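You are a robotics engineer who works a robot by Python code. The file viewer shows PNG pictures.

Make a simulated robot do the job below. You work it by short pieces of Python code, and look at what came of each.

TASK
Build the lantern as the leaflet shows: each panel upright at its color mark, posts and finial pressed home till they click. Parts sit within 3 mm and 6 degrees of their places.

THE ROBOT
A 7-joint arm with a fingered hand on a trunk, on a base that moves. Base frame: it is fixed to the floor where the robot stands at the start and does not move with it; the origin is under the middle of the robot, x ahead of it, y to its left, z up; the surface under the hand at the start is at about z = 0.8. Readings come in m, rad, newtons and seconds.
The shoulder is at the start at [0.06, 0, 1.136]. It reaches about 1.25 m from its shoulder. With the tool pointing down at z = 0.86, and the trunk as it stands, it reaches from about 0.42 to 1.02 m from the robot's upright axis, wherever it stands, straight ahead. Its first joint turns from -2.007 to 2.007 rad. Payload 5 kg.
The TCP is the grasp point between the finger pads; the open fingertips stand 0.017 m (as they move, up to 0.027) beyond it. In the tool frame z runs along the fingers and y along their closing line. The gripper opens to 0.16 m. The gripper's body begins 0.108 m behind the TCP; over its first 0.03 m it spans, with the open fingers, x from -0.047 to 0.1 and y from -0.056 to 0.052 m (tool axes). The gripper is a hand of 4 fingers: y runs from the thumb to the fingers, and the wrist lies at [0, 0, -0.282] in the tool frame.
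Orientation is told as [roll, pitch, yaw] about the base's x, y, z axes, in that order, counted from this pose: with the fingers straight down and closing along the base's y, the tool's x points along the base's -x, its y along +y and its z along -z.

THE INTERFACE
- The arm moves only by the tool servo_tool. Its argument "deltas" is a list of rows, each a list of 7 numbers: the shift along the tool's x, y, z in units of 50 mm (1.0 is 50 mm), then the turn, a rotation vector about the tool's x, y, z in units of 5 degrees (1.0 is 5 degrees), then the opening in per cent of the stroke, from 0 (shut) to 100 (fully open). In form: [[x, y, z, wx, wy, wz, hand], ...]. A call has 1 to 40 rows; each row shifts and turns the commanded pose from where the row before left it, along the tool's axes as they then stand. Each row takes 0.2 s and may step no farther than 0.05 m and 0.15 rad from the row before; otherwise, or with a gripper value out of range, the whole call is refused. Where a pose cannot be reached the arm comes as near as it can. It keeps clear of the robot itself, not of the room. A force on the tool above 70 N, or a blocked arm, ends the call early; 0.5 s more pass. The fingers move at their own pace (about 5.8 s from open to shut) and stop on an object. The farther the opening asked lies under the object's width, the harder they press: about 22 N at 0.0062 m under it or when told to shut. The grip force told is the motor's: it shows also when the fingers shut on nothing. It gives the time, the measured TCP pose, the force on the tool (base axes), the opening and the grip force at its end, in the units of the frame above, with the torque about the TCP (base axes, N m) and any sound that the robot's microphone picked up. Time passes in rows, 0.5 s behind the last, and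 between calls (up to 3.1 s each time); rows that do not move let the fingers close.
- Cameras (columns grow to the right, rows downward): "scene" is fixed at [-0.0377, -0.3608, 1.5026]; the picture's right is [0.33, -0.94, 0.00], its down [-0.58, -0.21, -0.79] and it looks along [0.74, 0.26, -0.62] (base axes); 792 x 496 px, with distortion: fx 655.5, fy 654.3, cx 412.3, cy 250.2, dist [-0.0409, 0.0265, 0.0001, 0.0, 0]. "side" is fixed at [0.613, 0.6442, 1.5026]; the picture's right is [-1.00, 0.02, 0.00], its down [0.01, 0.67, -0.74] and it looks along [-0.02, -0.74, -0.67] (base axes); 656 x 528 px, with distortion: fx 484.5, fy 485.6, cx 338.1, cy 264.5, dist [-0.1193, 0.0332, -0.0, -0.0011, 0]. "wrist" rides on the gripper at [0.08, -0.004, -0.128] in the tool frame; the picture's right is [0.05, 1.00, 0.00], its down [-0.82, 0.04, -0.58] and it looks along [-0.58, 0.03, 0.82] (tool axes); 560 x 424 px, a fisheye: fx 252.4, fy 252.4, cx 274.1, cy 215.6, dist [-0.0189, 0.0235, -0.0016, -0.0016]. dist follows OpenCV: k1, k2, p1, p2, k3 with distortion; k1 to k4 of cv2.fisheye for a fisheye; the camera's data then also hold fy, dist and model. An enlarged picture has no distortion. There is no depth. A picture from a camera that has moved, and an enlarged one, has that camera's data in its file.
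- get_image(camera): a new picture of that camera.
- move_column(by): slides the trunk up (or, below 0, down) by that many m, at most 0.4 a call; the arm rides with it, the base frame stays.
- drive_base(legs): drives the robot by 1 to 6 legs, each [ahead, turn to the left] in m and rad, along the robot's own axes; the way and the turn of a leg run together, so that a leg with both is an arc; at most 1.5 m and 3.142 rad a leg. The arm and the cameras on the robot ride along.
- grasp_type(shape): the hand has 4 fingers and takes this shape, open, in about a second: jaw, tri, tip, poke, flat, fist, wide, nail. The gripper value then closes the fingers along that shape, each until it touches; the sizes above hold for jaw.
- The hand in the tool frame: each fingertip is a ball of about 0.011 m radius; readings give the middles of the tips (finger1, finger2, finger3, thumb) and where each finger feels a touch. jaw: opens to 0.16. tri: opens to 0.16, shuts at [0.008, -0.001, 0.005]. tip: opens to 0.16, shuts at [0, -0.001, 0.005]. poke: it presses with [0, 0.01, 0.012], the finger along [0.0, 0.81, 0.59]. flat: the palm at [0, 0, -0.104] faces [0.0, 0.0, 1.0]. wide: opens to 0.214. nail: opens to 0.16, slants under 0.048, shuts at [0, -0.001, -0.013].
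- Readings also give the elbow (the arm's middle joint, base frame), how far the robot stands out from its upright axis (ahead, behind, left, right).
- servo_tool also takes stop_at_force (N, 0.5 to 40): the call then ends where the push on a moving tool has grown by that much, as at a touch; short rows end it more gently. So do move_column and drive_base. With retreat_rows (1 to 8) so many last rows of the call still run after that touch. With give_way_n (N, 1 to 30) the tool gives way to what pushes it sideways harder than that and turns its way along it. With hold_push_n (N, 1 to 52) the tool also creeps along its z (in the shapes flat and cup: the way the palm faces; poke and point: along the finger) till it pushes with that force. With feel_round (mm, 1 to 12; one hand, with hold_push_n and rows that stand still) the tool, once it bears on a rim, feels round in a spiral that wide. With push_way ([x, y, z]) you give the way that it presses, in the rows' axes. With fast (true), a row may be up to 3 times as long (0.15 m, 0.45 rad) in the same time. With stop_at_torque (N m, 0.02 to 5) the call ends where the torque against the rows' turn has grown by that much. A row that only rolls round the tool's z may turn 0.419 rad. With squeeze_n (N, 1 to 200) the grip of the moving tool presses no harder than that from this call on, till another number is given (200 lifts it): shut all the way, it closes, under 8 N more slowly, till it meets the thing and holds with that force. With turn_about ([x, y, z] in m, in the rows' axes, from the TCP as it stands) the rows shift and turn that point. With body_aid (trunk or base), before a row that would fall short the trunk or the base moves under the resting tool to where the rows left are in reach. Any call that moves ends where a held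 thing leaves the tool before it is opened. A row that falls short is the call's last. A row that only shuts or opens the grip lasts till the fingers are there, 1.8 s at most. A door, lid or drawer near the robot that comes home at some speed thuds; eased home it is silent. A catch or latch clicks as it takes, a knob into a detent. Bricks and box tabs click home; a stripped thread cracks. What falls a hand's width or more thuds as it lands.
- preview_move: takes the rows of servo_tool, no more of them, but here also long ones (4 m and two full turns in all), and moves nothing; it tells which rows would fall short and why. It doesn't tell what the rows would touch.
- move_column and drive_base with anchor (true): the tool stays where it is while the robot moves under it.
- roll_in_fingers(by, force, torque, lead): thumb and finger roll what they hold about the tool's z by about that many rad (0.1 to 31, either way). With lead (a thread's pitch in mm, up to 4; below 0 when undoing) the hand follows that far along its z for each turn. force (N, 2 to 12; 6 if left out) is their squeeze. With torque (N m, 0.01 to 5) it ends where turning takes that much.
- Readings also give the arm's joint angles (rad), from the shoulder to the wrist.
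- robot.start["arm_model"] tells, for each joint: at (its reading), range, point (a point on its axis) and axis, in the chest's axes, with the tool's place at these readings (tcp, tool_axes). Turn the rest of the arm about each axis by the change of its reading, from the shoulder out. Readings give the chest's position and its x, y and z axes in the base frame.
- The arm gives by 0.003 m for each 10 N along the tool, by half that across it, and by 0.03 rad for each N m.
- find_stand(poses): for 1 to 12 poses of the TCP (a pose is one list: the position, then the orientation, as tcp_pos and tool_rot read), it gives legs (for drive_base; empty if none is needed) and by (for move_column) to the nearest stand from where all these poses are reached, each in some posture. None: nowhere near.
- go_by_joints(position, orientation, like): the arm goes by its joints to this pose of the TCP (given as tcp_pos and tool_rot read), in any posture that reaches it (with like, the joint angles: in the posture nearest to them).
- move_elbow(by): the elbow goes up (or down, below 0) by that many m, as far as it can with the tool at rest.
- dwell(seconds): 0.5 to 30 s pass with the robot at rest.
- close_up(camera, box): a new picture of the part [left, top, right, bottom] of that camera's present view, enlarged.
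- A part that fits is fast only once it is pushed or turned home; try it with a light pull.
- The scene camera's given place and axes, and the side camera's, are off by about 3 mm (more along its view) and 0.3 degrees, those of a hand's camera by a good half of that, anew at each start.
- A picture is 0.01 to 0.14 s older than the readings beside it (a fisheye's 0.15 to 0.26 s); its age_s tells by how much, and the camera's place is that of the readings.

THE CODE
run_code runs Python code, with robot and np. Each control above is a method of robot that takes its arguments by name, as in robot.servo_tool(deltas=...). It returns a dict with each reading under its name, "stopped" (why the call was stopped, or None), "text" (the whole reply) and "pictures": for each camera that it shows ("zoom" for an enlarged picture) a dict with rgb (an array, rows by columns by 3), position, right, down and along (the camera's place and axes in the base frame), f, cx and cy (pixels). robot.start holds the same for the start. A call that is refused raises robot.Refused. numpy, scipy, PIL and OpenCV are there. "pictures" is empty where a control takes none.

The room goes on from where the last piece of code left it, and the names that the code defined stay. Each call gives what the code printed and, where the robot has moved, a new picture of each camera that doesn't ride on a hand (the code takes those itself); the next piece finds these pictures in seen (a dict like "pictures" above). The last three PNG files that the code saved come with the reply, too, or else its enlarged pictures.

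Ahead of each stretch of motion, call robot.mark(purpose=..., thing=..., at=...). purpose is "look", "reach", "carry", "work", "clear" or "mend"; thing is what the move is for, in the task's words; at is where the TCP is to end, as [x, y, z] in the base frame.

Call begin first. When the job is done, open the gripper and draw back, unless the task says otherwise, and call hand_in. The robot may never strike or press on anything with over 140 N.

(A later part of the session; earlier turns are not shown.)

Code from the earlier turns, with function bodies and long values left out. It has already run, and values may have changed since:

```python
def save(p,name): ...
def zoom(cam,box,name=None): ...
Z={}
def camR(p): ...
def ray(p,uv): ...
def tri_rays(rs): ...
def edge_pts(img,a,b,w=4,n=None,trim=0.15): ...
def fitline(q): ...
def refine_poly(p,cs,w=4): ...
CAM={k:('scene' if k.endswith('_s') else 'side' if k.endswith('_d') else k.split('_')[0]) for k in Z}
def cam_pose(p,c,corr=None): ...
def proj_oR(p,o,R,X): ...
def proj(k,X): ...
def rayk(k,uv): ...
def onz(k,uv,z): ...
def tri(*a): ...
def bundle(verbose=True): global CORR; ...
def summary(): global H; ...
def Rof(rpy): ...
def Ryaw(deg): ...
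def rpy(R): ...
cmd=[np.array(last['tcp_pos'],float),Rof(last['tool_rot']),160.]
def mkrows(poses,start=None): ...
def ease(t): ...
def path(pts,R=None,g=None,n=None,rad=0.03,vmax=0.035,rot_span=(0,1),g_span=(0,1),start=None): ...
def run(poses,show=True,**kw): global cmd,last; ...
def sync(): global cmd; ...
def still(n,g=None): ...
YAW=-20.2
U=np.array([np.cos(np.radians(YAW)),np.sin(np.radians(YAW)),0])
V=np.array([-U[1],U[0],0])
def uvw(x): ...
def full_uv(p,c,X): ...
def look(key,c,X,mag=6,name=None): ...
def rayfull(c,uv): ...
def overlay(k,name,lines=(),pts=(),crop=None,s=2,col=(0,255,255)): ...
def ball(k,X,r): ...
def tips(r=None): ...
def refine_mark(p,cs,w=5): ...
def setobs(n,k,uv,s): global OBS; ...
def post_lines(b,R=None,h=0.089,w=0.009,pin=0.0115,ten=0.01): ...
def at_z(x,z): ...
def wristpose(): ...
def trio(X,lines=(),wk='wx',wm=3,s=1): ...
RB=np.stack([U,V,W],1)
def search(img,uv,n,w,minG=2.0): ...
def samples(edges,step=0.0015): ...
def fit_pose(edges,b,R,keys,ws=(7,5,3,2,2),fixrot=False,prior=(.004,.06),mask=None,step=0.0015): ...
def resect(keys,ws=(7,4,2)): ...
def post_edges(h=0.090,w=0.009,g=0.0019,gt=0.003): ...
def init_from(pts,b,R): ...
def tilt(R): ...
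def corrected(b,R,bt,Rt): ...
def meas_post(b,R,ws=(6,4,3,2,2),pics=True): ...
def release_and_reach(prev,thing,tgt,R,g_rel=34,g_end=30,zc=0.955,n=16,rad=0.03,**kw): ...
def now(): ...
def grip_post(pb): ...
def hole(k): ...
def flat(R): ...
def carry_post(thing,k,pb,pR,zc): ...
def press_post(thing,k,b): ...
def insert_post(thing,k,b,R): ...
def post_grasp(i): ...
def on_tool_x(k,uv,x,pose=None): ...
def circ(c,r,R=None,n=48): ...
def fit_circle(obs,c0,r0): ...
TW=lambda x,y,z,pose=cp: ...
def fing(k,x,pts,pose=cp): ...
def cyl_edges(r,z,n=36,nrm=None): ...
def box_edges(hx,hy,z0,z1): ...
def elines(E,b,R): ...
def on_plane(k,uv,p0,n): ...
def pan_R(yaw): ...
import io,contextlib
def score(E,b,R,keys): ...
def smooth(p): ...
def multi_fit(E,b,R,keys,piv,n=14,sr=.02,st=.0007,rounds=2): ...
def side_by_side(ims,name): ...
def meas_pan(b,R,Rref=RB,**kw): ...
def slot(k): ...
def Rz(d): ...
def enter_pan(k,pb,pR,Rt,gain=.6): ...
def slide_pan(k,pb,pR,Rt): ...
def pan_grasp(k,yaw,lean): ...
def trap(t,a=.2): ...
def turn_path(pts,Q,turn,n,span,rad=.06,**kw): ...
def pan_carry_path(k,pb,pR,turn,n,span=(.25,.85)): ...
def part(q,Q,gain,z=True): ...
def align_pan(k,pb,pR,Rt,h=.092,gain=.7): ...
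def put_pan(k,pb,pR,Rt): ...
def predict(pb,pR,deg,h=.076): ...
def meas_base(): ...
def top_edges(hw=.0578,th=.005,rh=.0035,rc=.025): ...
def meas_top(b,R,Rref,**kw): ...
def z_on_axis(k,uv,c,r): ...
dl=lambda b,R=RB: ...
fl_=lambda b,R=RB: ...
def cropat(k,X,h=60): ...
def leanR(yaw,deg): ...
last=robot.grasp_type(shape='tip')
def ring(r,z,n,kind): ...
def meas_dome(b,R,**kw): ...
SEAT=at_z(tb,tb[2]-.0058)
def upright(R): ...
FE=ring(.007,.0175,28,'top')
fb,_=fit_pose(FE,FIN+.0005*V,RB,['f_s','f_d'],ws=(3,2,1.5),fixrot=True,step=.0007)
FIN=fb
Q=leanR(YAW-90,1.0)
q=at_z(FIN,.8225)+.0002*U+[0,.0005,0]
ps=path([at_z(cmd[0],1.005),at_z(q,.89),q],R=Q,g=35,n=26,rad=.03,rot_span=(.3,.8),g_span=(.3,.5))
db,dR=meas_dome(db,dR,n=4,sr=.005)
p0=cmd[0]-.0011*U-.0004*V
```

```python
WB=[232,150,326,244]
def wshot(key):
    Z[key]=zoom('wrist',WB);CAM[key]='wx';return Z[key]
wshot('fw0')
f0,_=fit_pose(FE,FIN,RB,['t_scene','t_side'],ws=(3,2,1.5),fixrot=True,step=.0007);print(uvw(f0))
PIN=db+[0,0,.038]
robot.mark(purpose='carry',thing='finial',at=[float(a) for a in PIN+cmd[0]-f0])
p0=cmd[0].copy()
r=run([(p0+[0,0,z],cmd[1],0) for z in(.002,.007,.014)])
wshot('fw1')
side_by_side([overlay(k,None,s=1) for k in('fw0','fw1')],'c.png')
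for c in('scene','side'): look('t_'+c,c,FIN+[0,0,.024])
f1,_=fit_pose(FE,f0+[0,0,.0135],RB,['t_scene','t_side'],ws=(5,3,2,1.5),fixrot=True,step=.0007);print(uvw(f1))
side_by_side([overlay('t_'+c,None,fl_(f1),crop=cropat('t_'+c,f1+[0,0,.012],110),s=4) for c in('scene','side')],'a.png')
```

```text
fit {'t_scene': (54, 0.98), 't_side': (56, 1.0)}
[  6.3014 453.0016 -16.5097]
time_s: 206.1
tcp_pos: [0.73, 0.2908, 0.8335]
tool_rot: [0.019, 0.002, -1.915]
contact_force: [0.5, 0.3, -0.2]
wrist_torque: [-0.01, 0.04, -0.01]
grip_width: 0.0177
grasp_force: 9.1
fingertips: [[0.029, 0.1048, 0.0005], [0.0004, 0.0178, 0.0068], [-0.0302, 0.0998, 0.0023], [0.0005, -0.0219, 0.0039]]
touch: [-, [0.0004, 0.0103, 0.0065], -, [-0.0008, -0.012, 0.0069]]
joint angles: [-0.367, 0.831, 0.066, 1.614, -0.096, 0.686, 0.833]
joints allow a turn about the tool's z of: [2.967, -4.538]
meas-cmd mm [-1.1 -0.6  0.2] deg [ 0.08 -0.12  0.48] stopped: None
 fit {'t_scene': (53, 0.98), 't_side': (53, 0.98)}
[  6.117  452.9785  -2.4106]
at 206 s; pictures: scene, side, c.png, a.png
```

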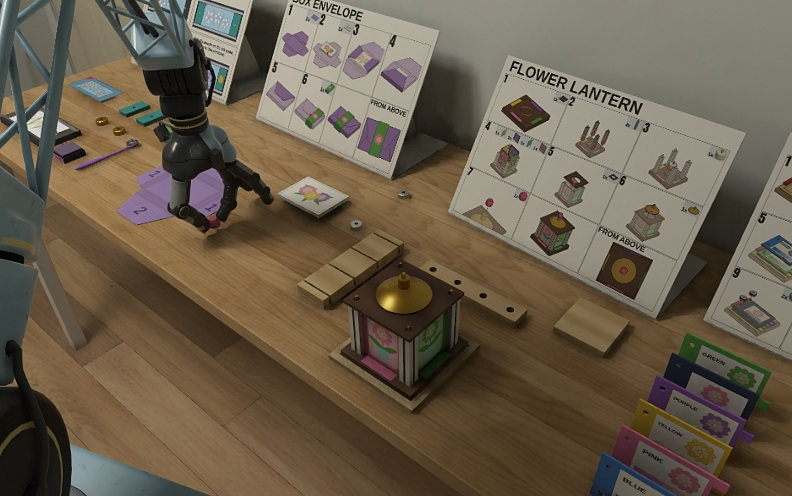

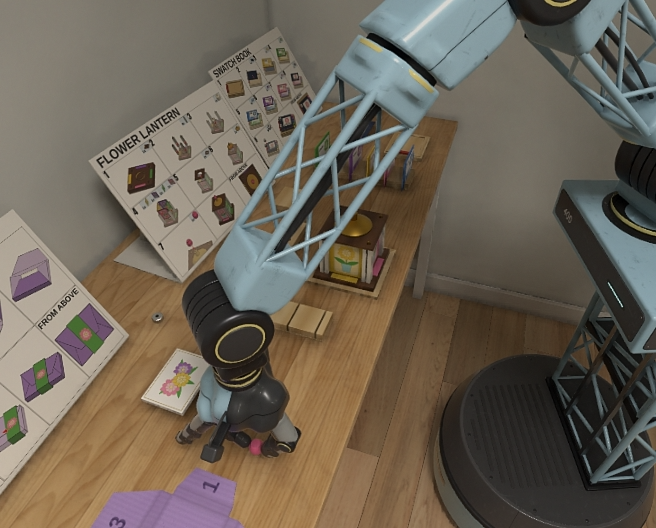

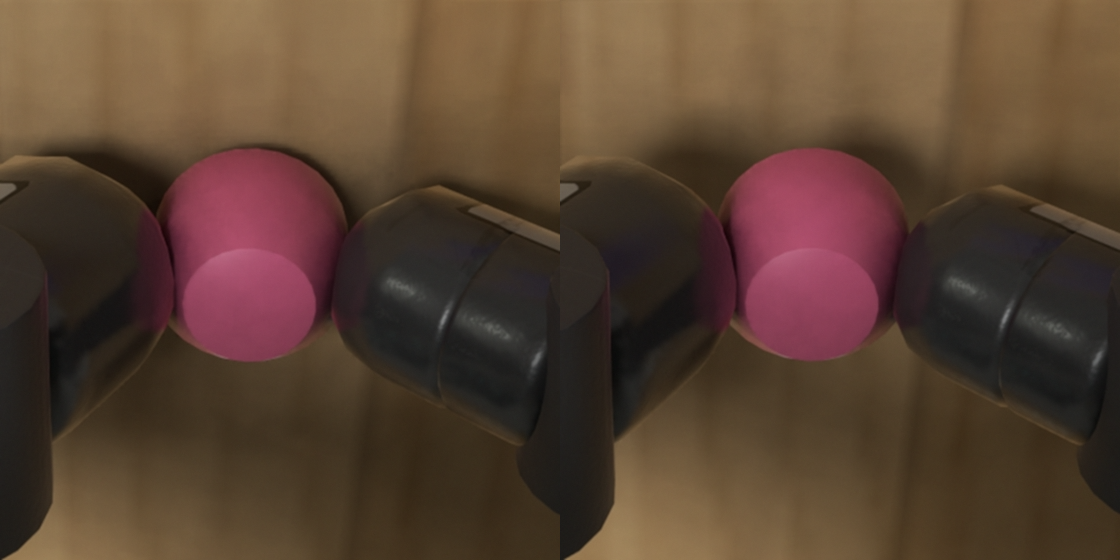

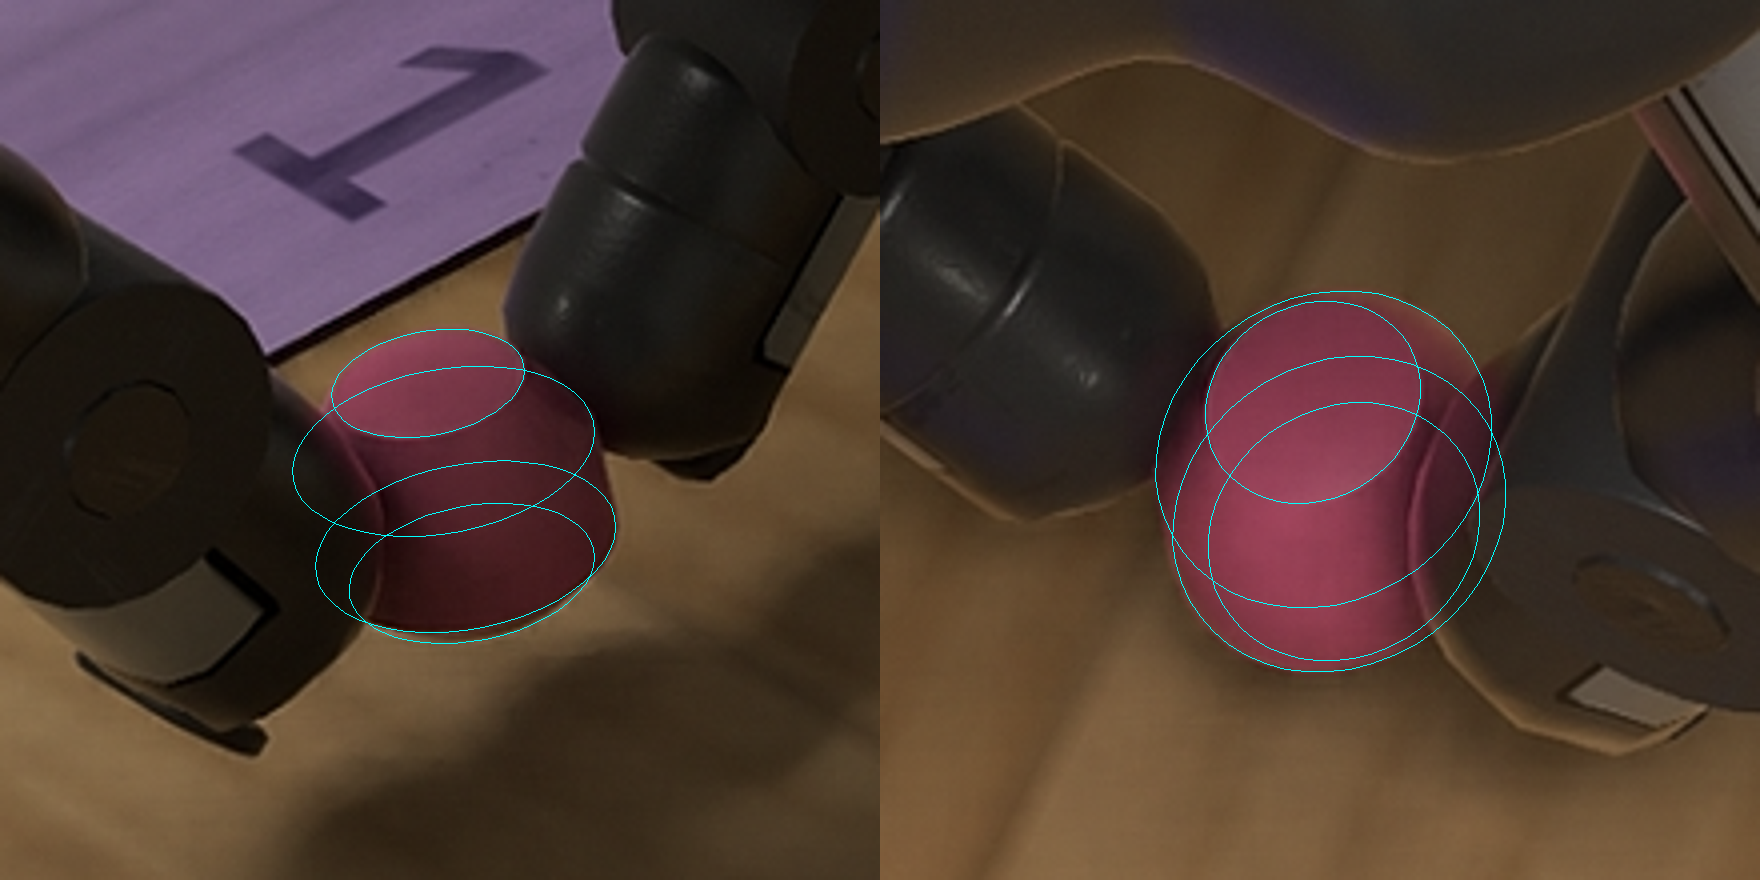

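```python
def meas_fin(b,ws=(8,5,3,2,1.5)):
    for c in('scene','side'): look('t_'+c,c,b)
    best=None;rng=np.random.default_rng(1)
    for i in range(12):
        with contextlib.redirect_stdout(io.StringIO()): f,_=fit_pose(FE,b+rng.normal(0,.001,3)*(i>0),RB,['t_scene','t_side'],ws=ws,fixrot=True,step=.0007)
        s=score(FE,f,RB,['t_scene','t_side'])
        if best is None or s[0]>best[0][0]:best=(s,f)
    f=best[1];print(best[0],'finial off pin base',(RB.T@(f-PIN)*1000).round(2))
    side_by_side([overlay('t_'+c,None,fl_(f)+dl(db)[3:],crop=cropat('t_'+c,f+[0,0,.002],110),s=4) for c in('scene','side')],'a.png')
    side_by_side([overlay('t_'+c,None,crop=cropat('t_'+c,f+[0,0,.002],110),s=4) for c in('scene','side')],'b.png')
    wshot('fw1');side_by_side([overlay(k,None,s=1) for k in('fw0','fw1')],'c.png')
    return f
bt=PIN+[0,0,.013];q=cmd[0]+bt-f1
ps=path([at_z(cmd[0],.90),at_z(q,1.01),q],n=26,rad=.04)
r=run(ps+[ps[-1]])
db,dR=meas_dome(db,dR,n=3,sr=.004);PIN=db+[0,0,.038]
f2=meas_fin(bt)
```

```text
time_s: 211.8
tcp_pos: [0.5684, -0.1345, 0.9774]
tool_rot: [0.019, 0.002, -1.915]
contact_force: [-0.2, -0.4, 0.4]
wrist_torque: [0.04, -0.02, 0.0]
grip_width: 0.0177
grasp_force: 8.2
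fingertips: [[0.0309, 0.1055, -0.0002], [0.0004, 0.0178, 0.0068], [-0.0302, 0.0939, 0.004], [0.0005, -0.0219, 0.0039]]
touch: [-, [0.0006, 0.01, 0.0065], -, [-0.0009, -0.0121, 0.0072]]
joint angles: [0.262, 0.326, 0.007, 2.149, -0.005, 0.649, 0.094]
joints allow a turn about the tool's z of: [4.014, -4.189]
meas-cmd mm [ 0.  -3.2  0.4] deg [ 0.08 -0.12  0.48] stopped: None
 score (403, {'t_scene': (159, 266), 't_side': (244, 268)})
 dome uvw [-0.57  0.08 90.26] axis [0.02 0.05]
(88, {'t_scene': (36, 56), 't_side': (52, 56)}) finial off pin base [-1.23 -1.34 13.46]
at 212 s; pictures: scene, side, a.png, b.png, c.png
```

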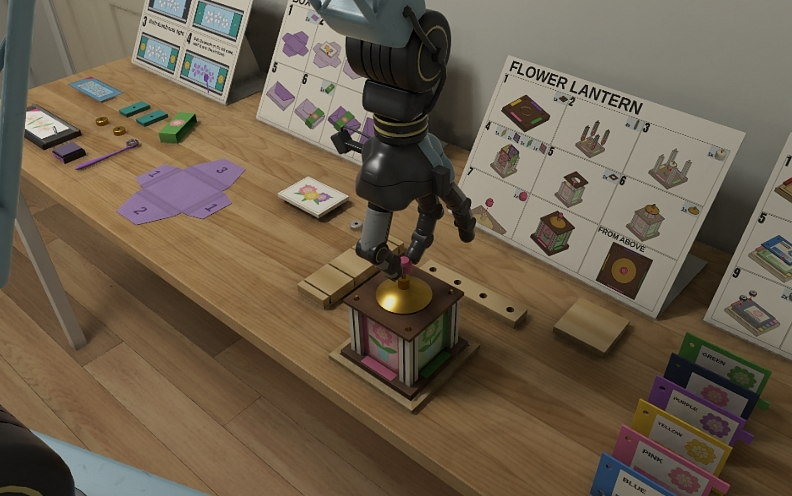

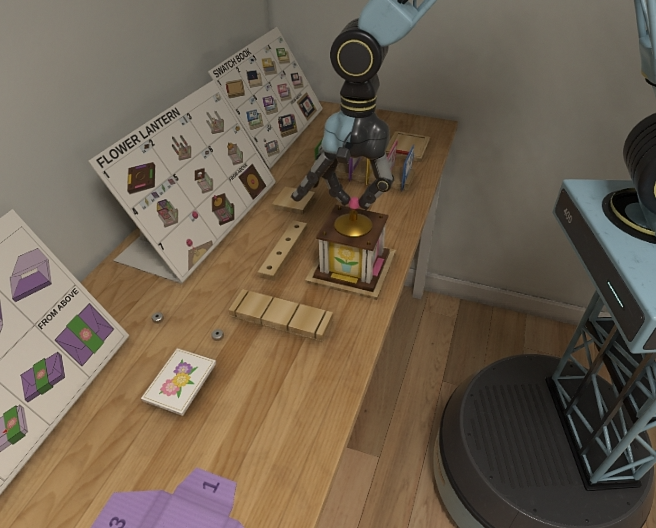

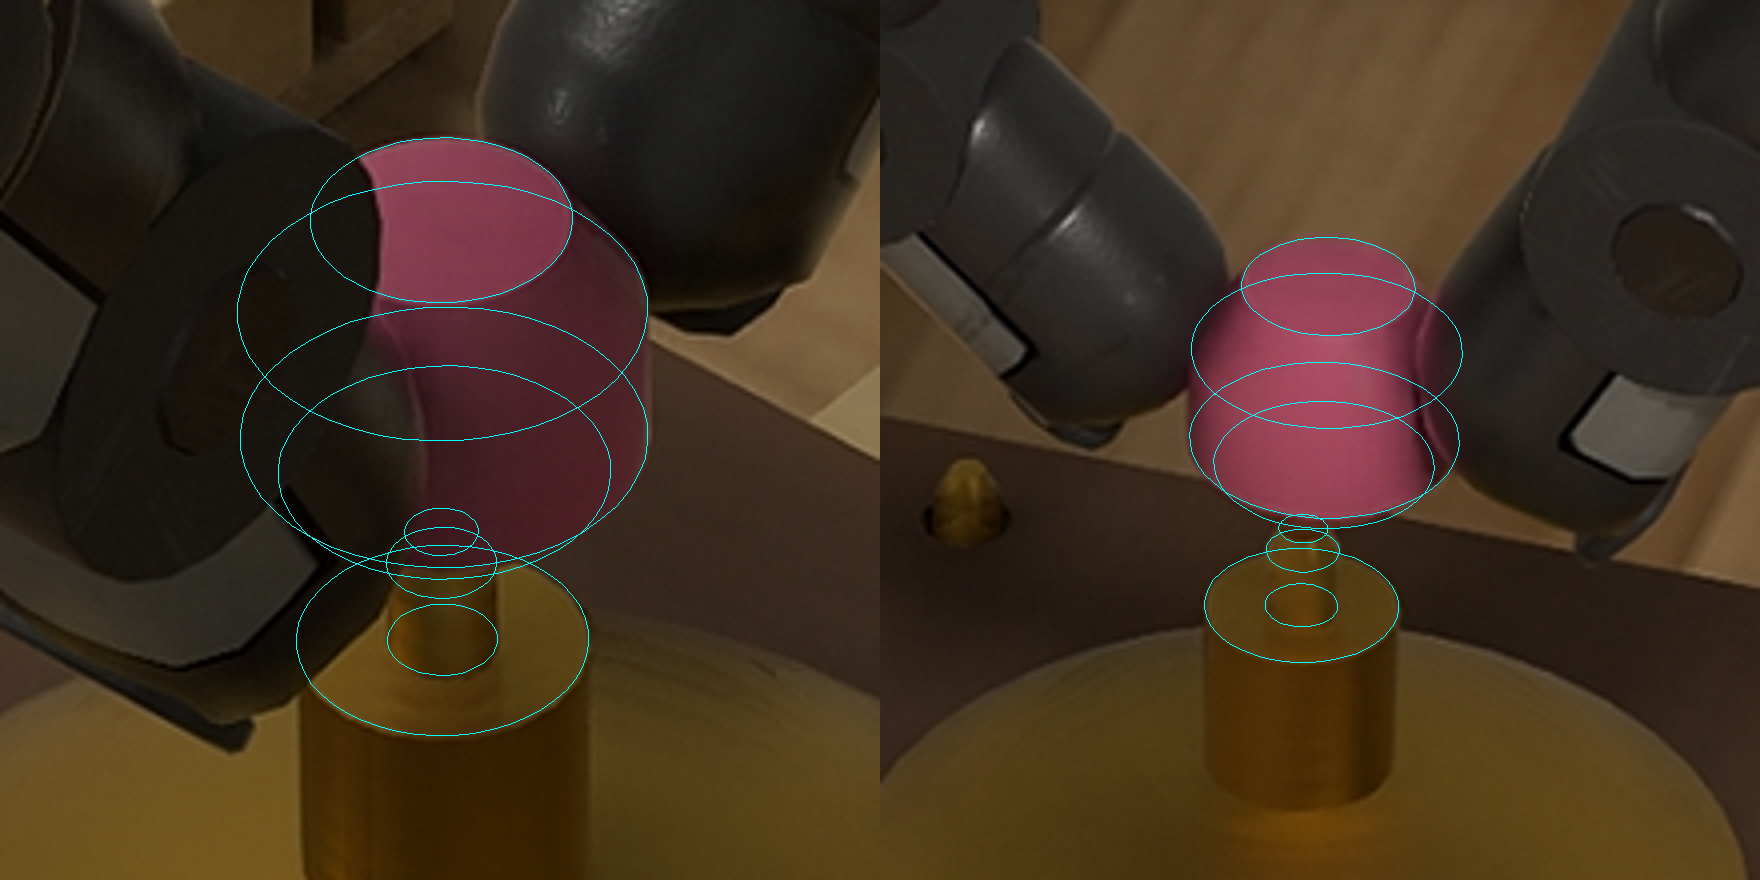

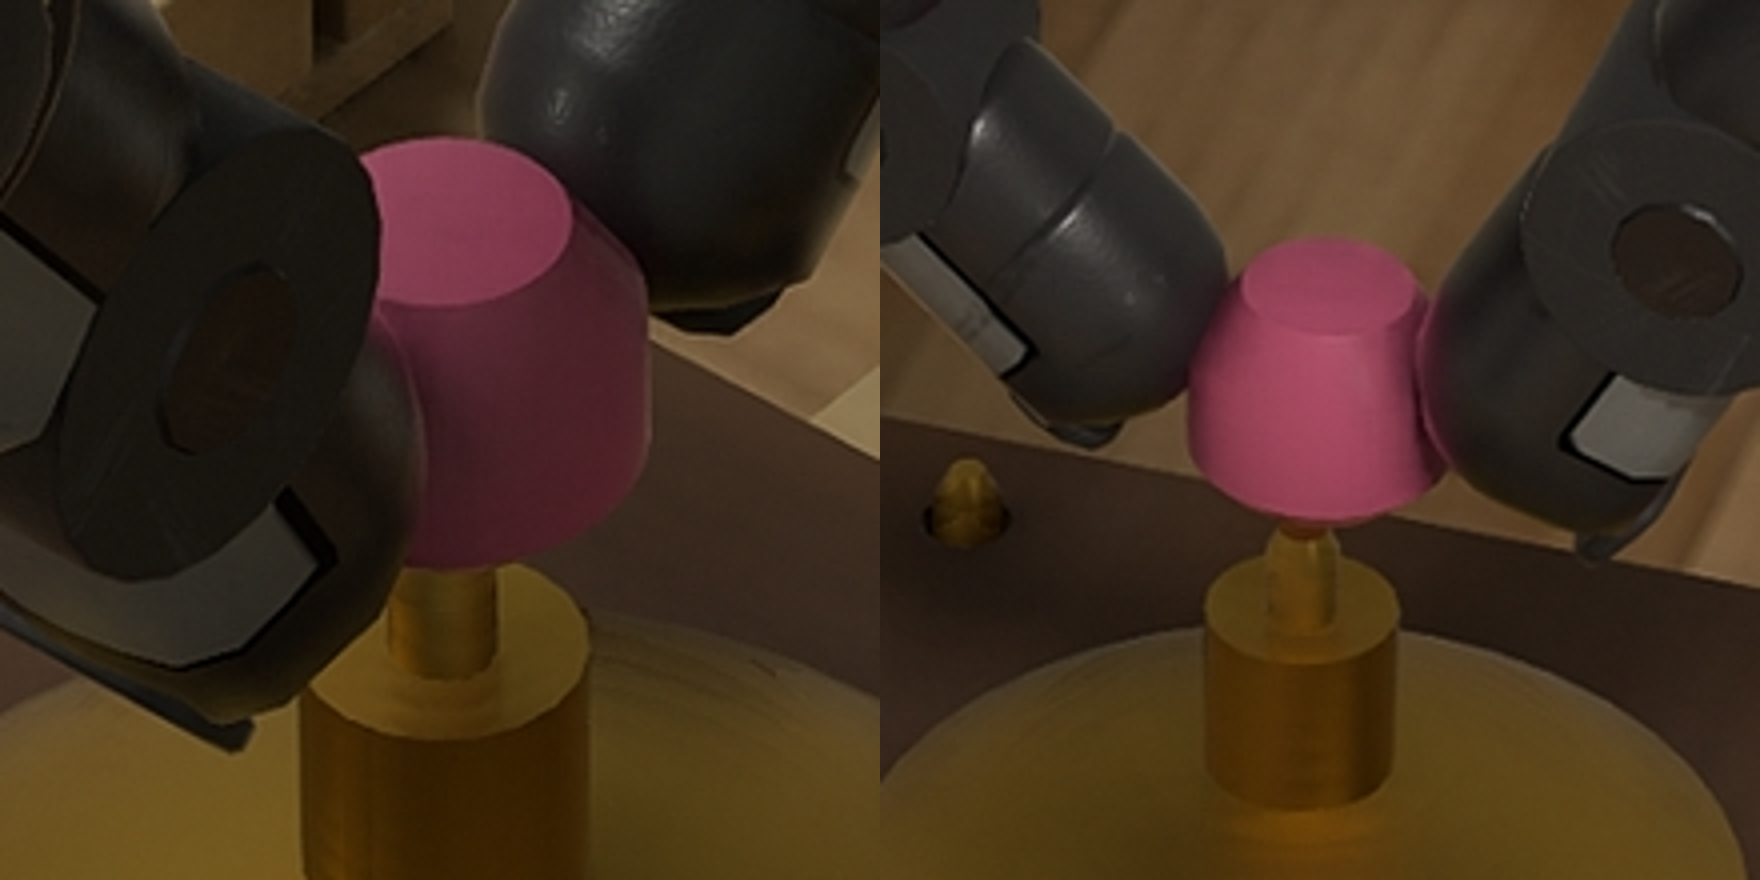

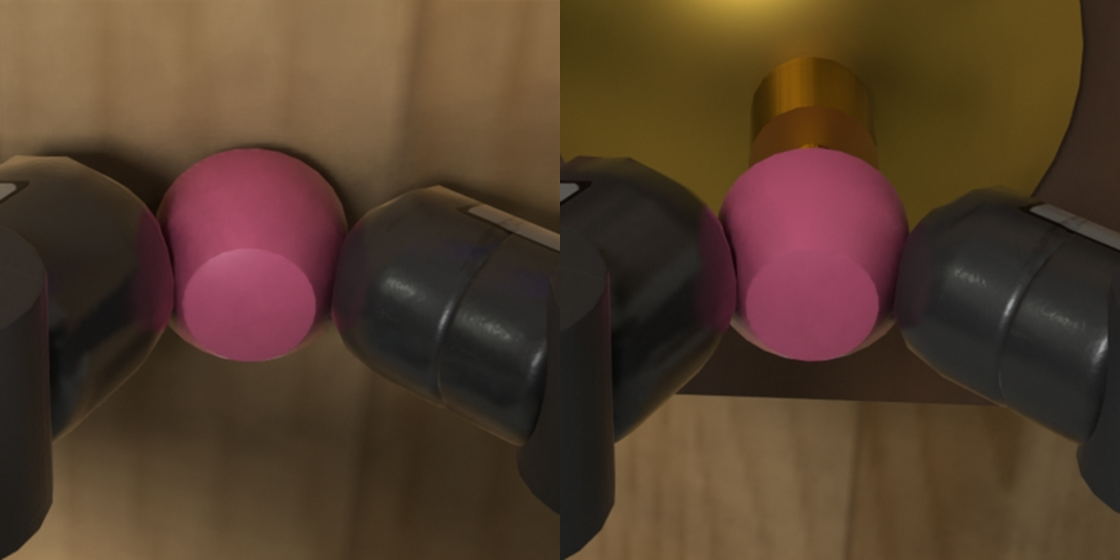

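```python
d=PIN-f2;d[2]=0;q=cmd[0]+.7*d-[0,0,.004]
ps=path([q],n=3);r=run(ps+[ps[-1]],show=False)
f2=meas_fin(PIN+[0,0,.0095])
```

```text
meas-cmd mm [ 0.5 -3.4  0.5] deg [ 0.08 -0.12  0.48] stopped: None
(88, {'t_scene': (37, 56), 't_side': (51, 56)}) finial off pin base [ 0.01 -0.5   9.6 ]
at 213 s; pictures: scene, side, a.png, b.png, c.png
```

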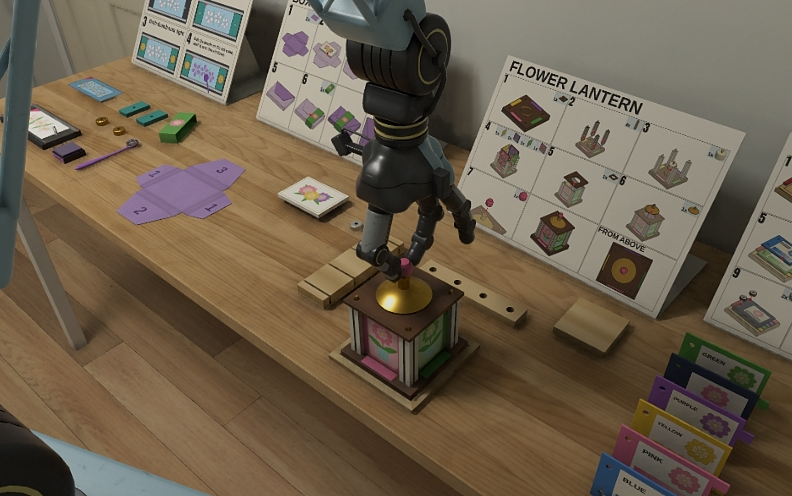

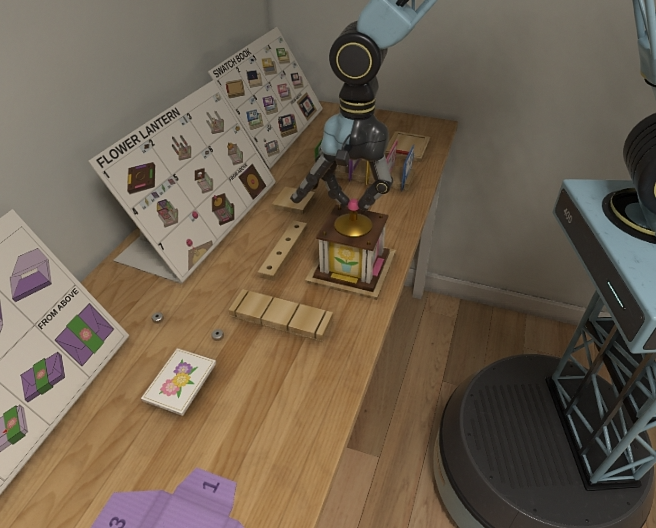

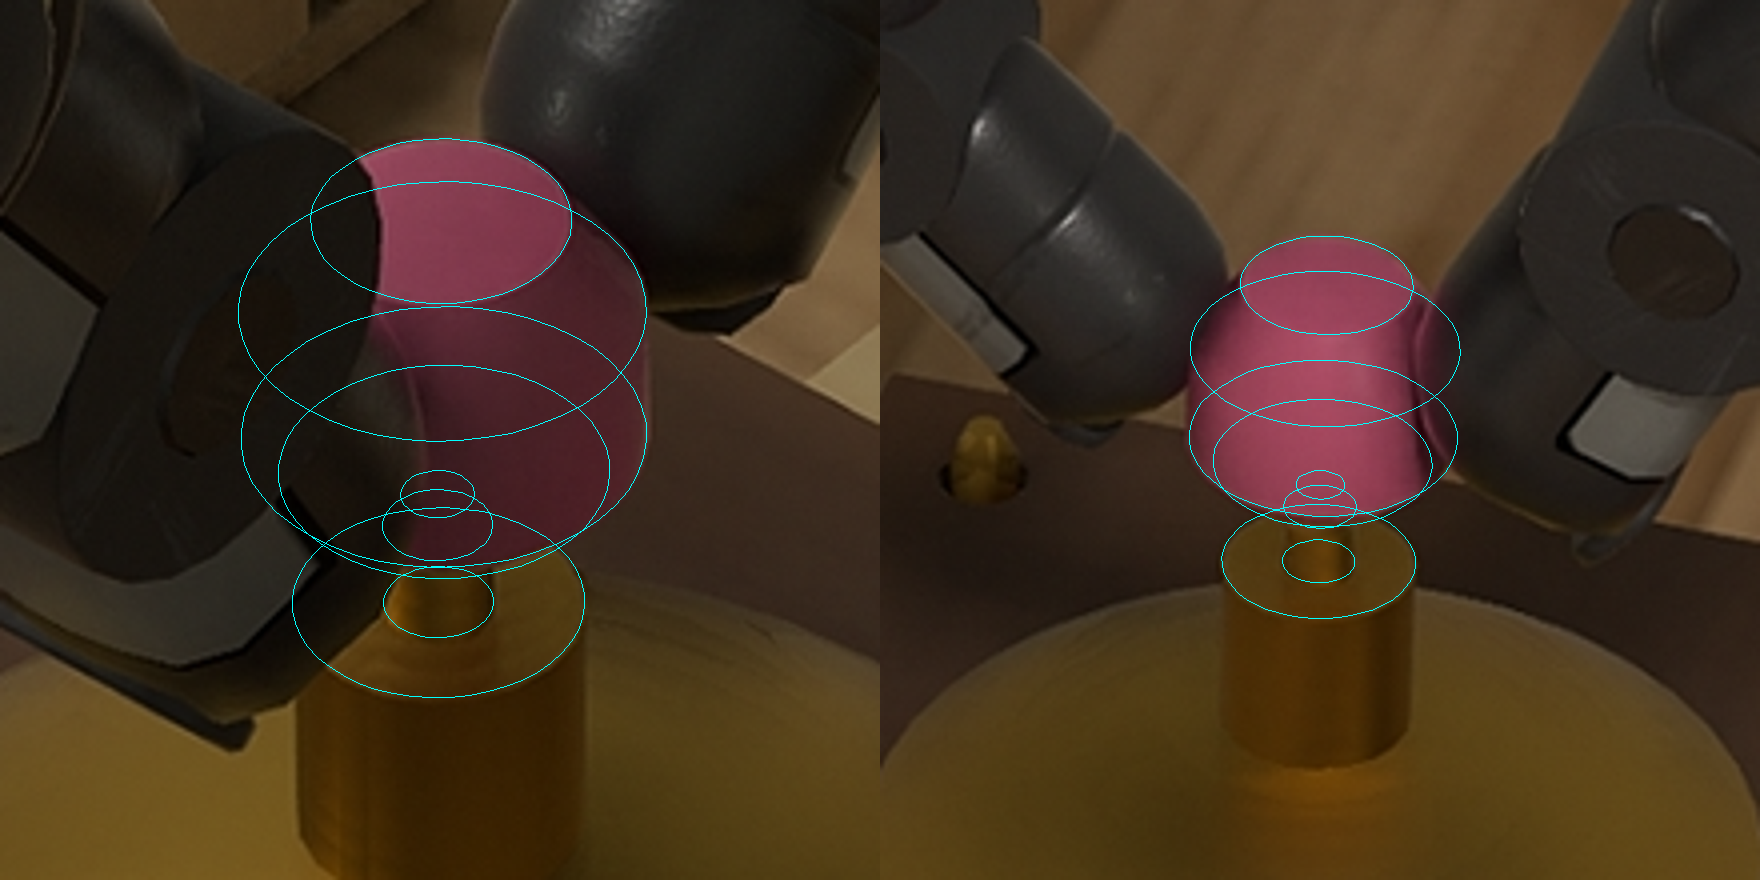

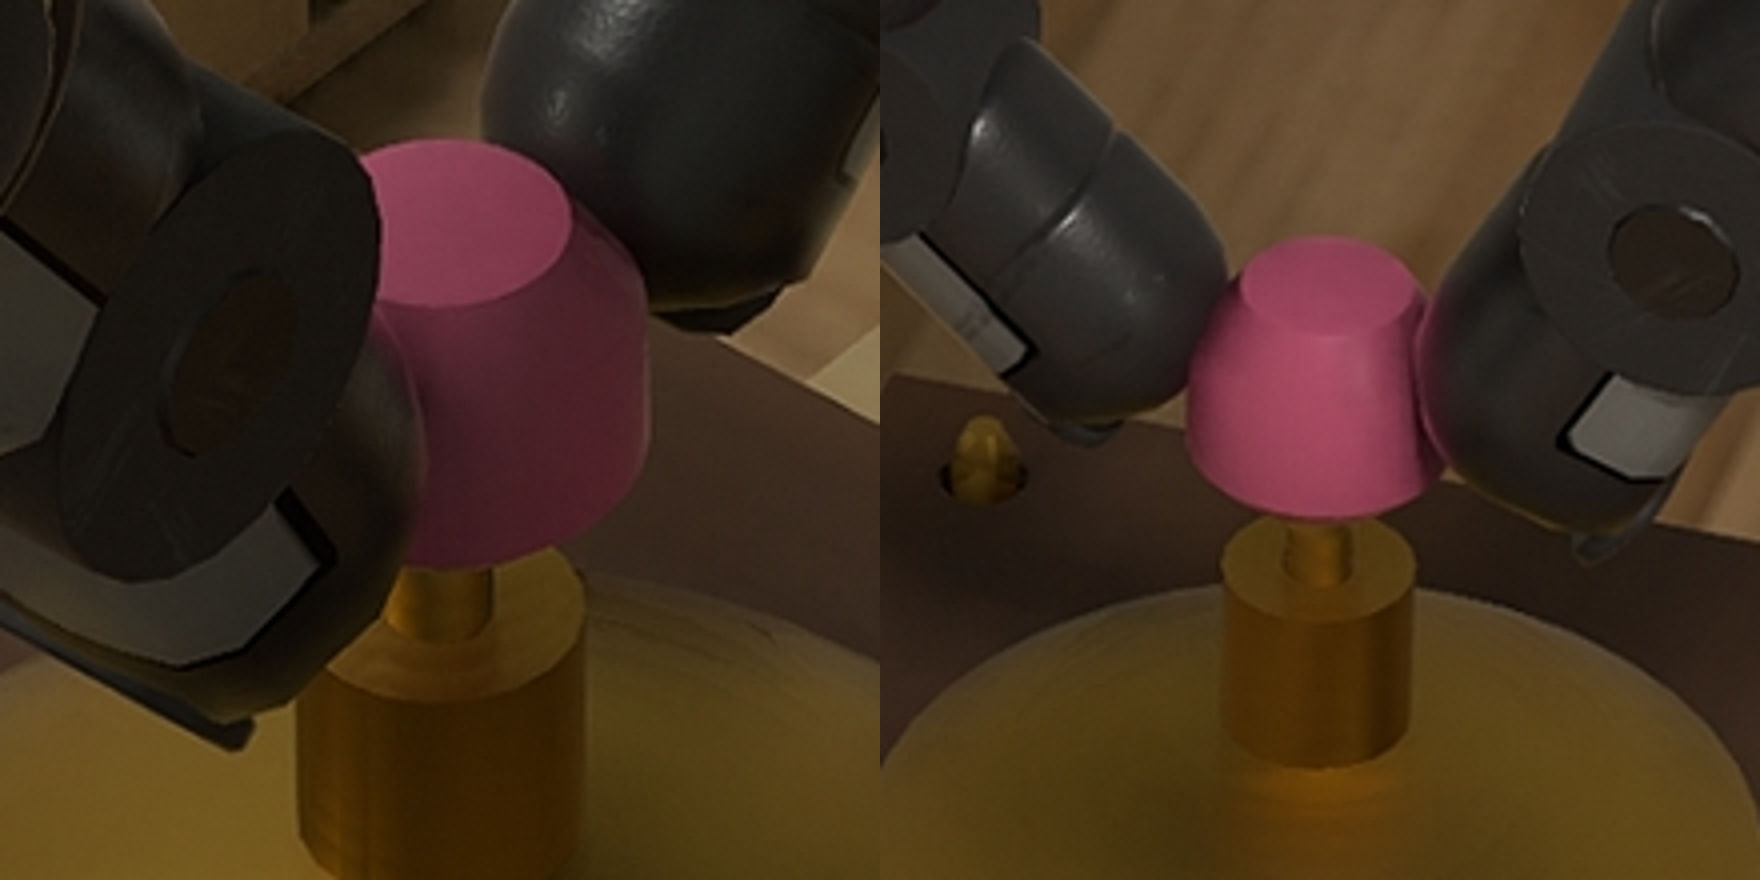

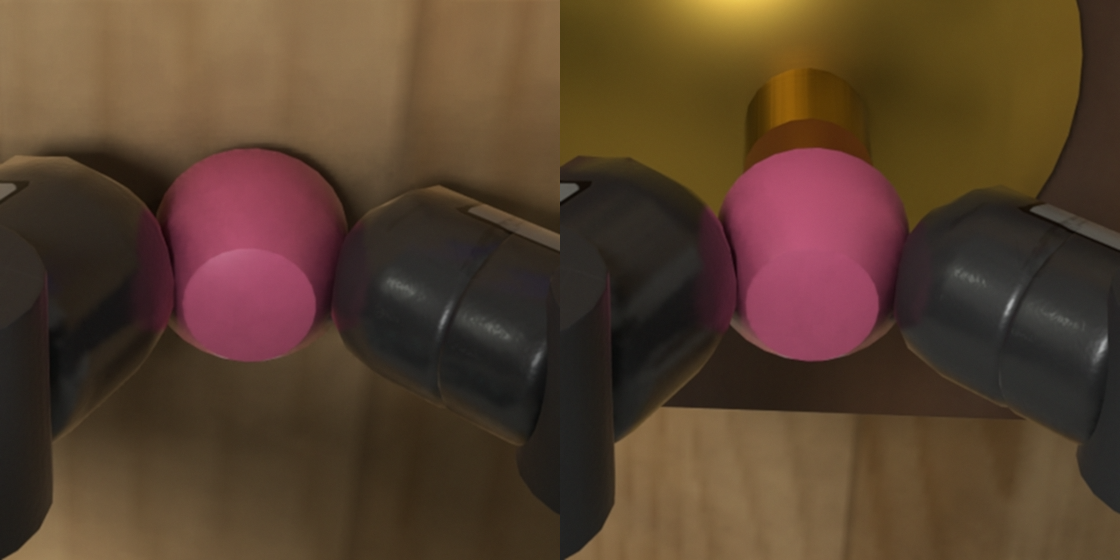

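```python
p0=cmd[0]+.0004*V;z0=last['tcp_pos'][2]
robot.mark(purpose='work',thing='finial',at=[float(a) for a in p0-[0,0,.0096]])
r=run([(p0-[0,0,z],cmd[1],0) for z in(.001,.0025,.004,.006,.008,.0095,.011,.012)],stop_at_force=8)
f2=meas_fin(PIN+[0,0,max(0,.0096-(z0-last['tcp_pos'][2]))])
```

```text
time_s: 214.6
tcp_pos: [0.5695, -0.1311, 0.9636]
tool_rot: [0.019, 0.002, -1.915]
contact_force: [-1.0, -0.3, 4.8]
wrist_torque: [0.03, 0.02, -0.01]
grip_width: 0.0176
grasp_force: 9.2
fingertips: [[0.0309, 0.1055, -0.0002], [0.0004, 0.0178, 0.0068], [-0.0302, 0.0939, 0.004], [0.0003, -0.0212, 0.0038]]
touch: [-, [0.0012, 0.0095, 0.0067], -, [-0.0017, -0.012, 0.0062]]
joint angles: [0.258, 0.351, 0.007, 2.15, -0.005, 0.621, 0.099]
joints allow a turn about the tool's z of: [3.84, -4.189]
heard: snap
meas-cmd mm [-0.2 -0.8  2.6] deg [ 0.08 -0.12  0.48] stopped: None
(95, {'t_scene': (40, 56), 't_side': (55, 56)}) finial off pin base [0.6  0.55 0.29]
at 215 s; pictures: scene, side, a.png, b.png, c.png
```

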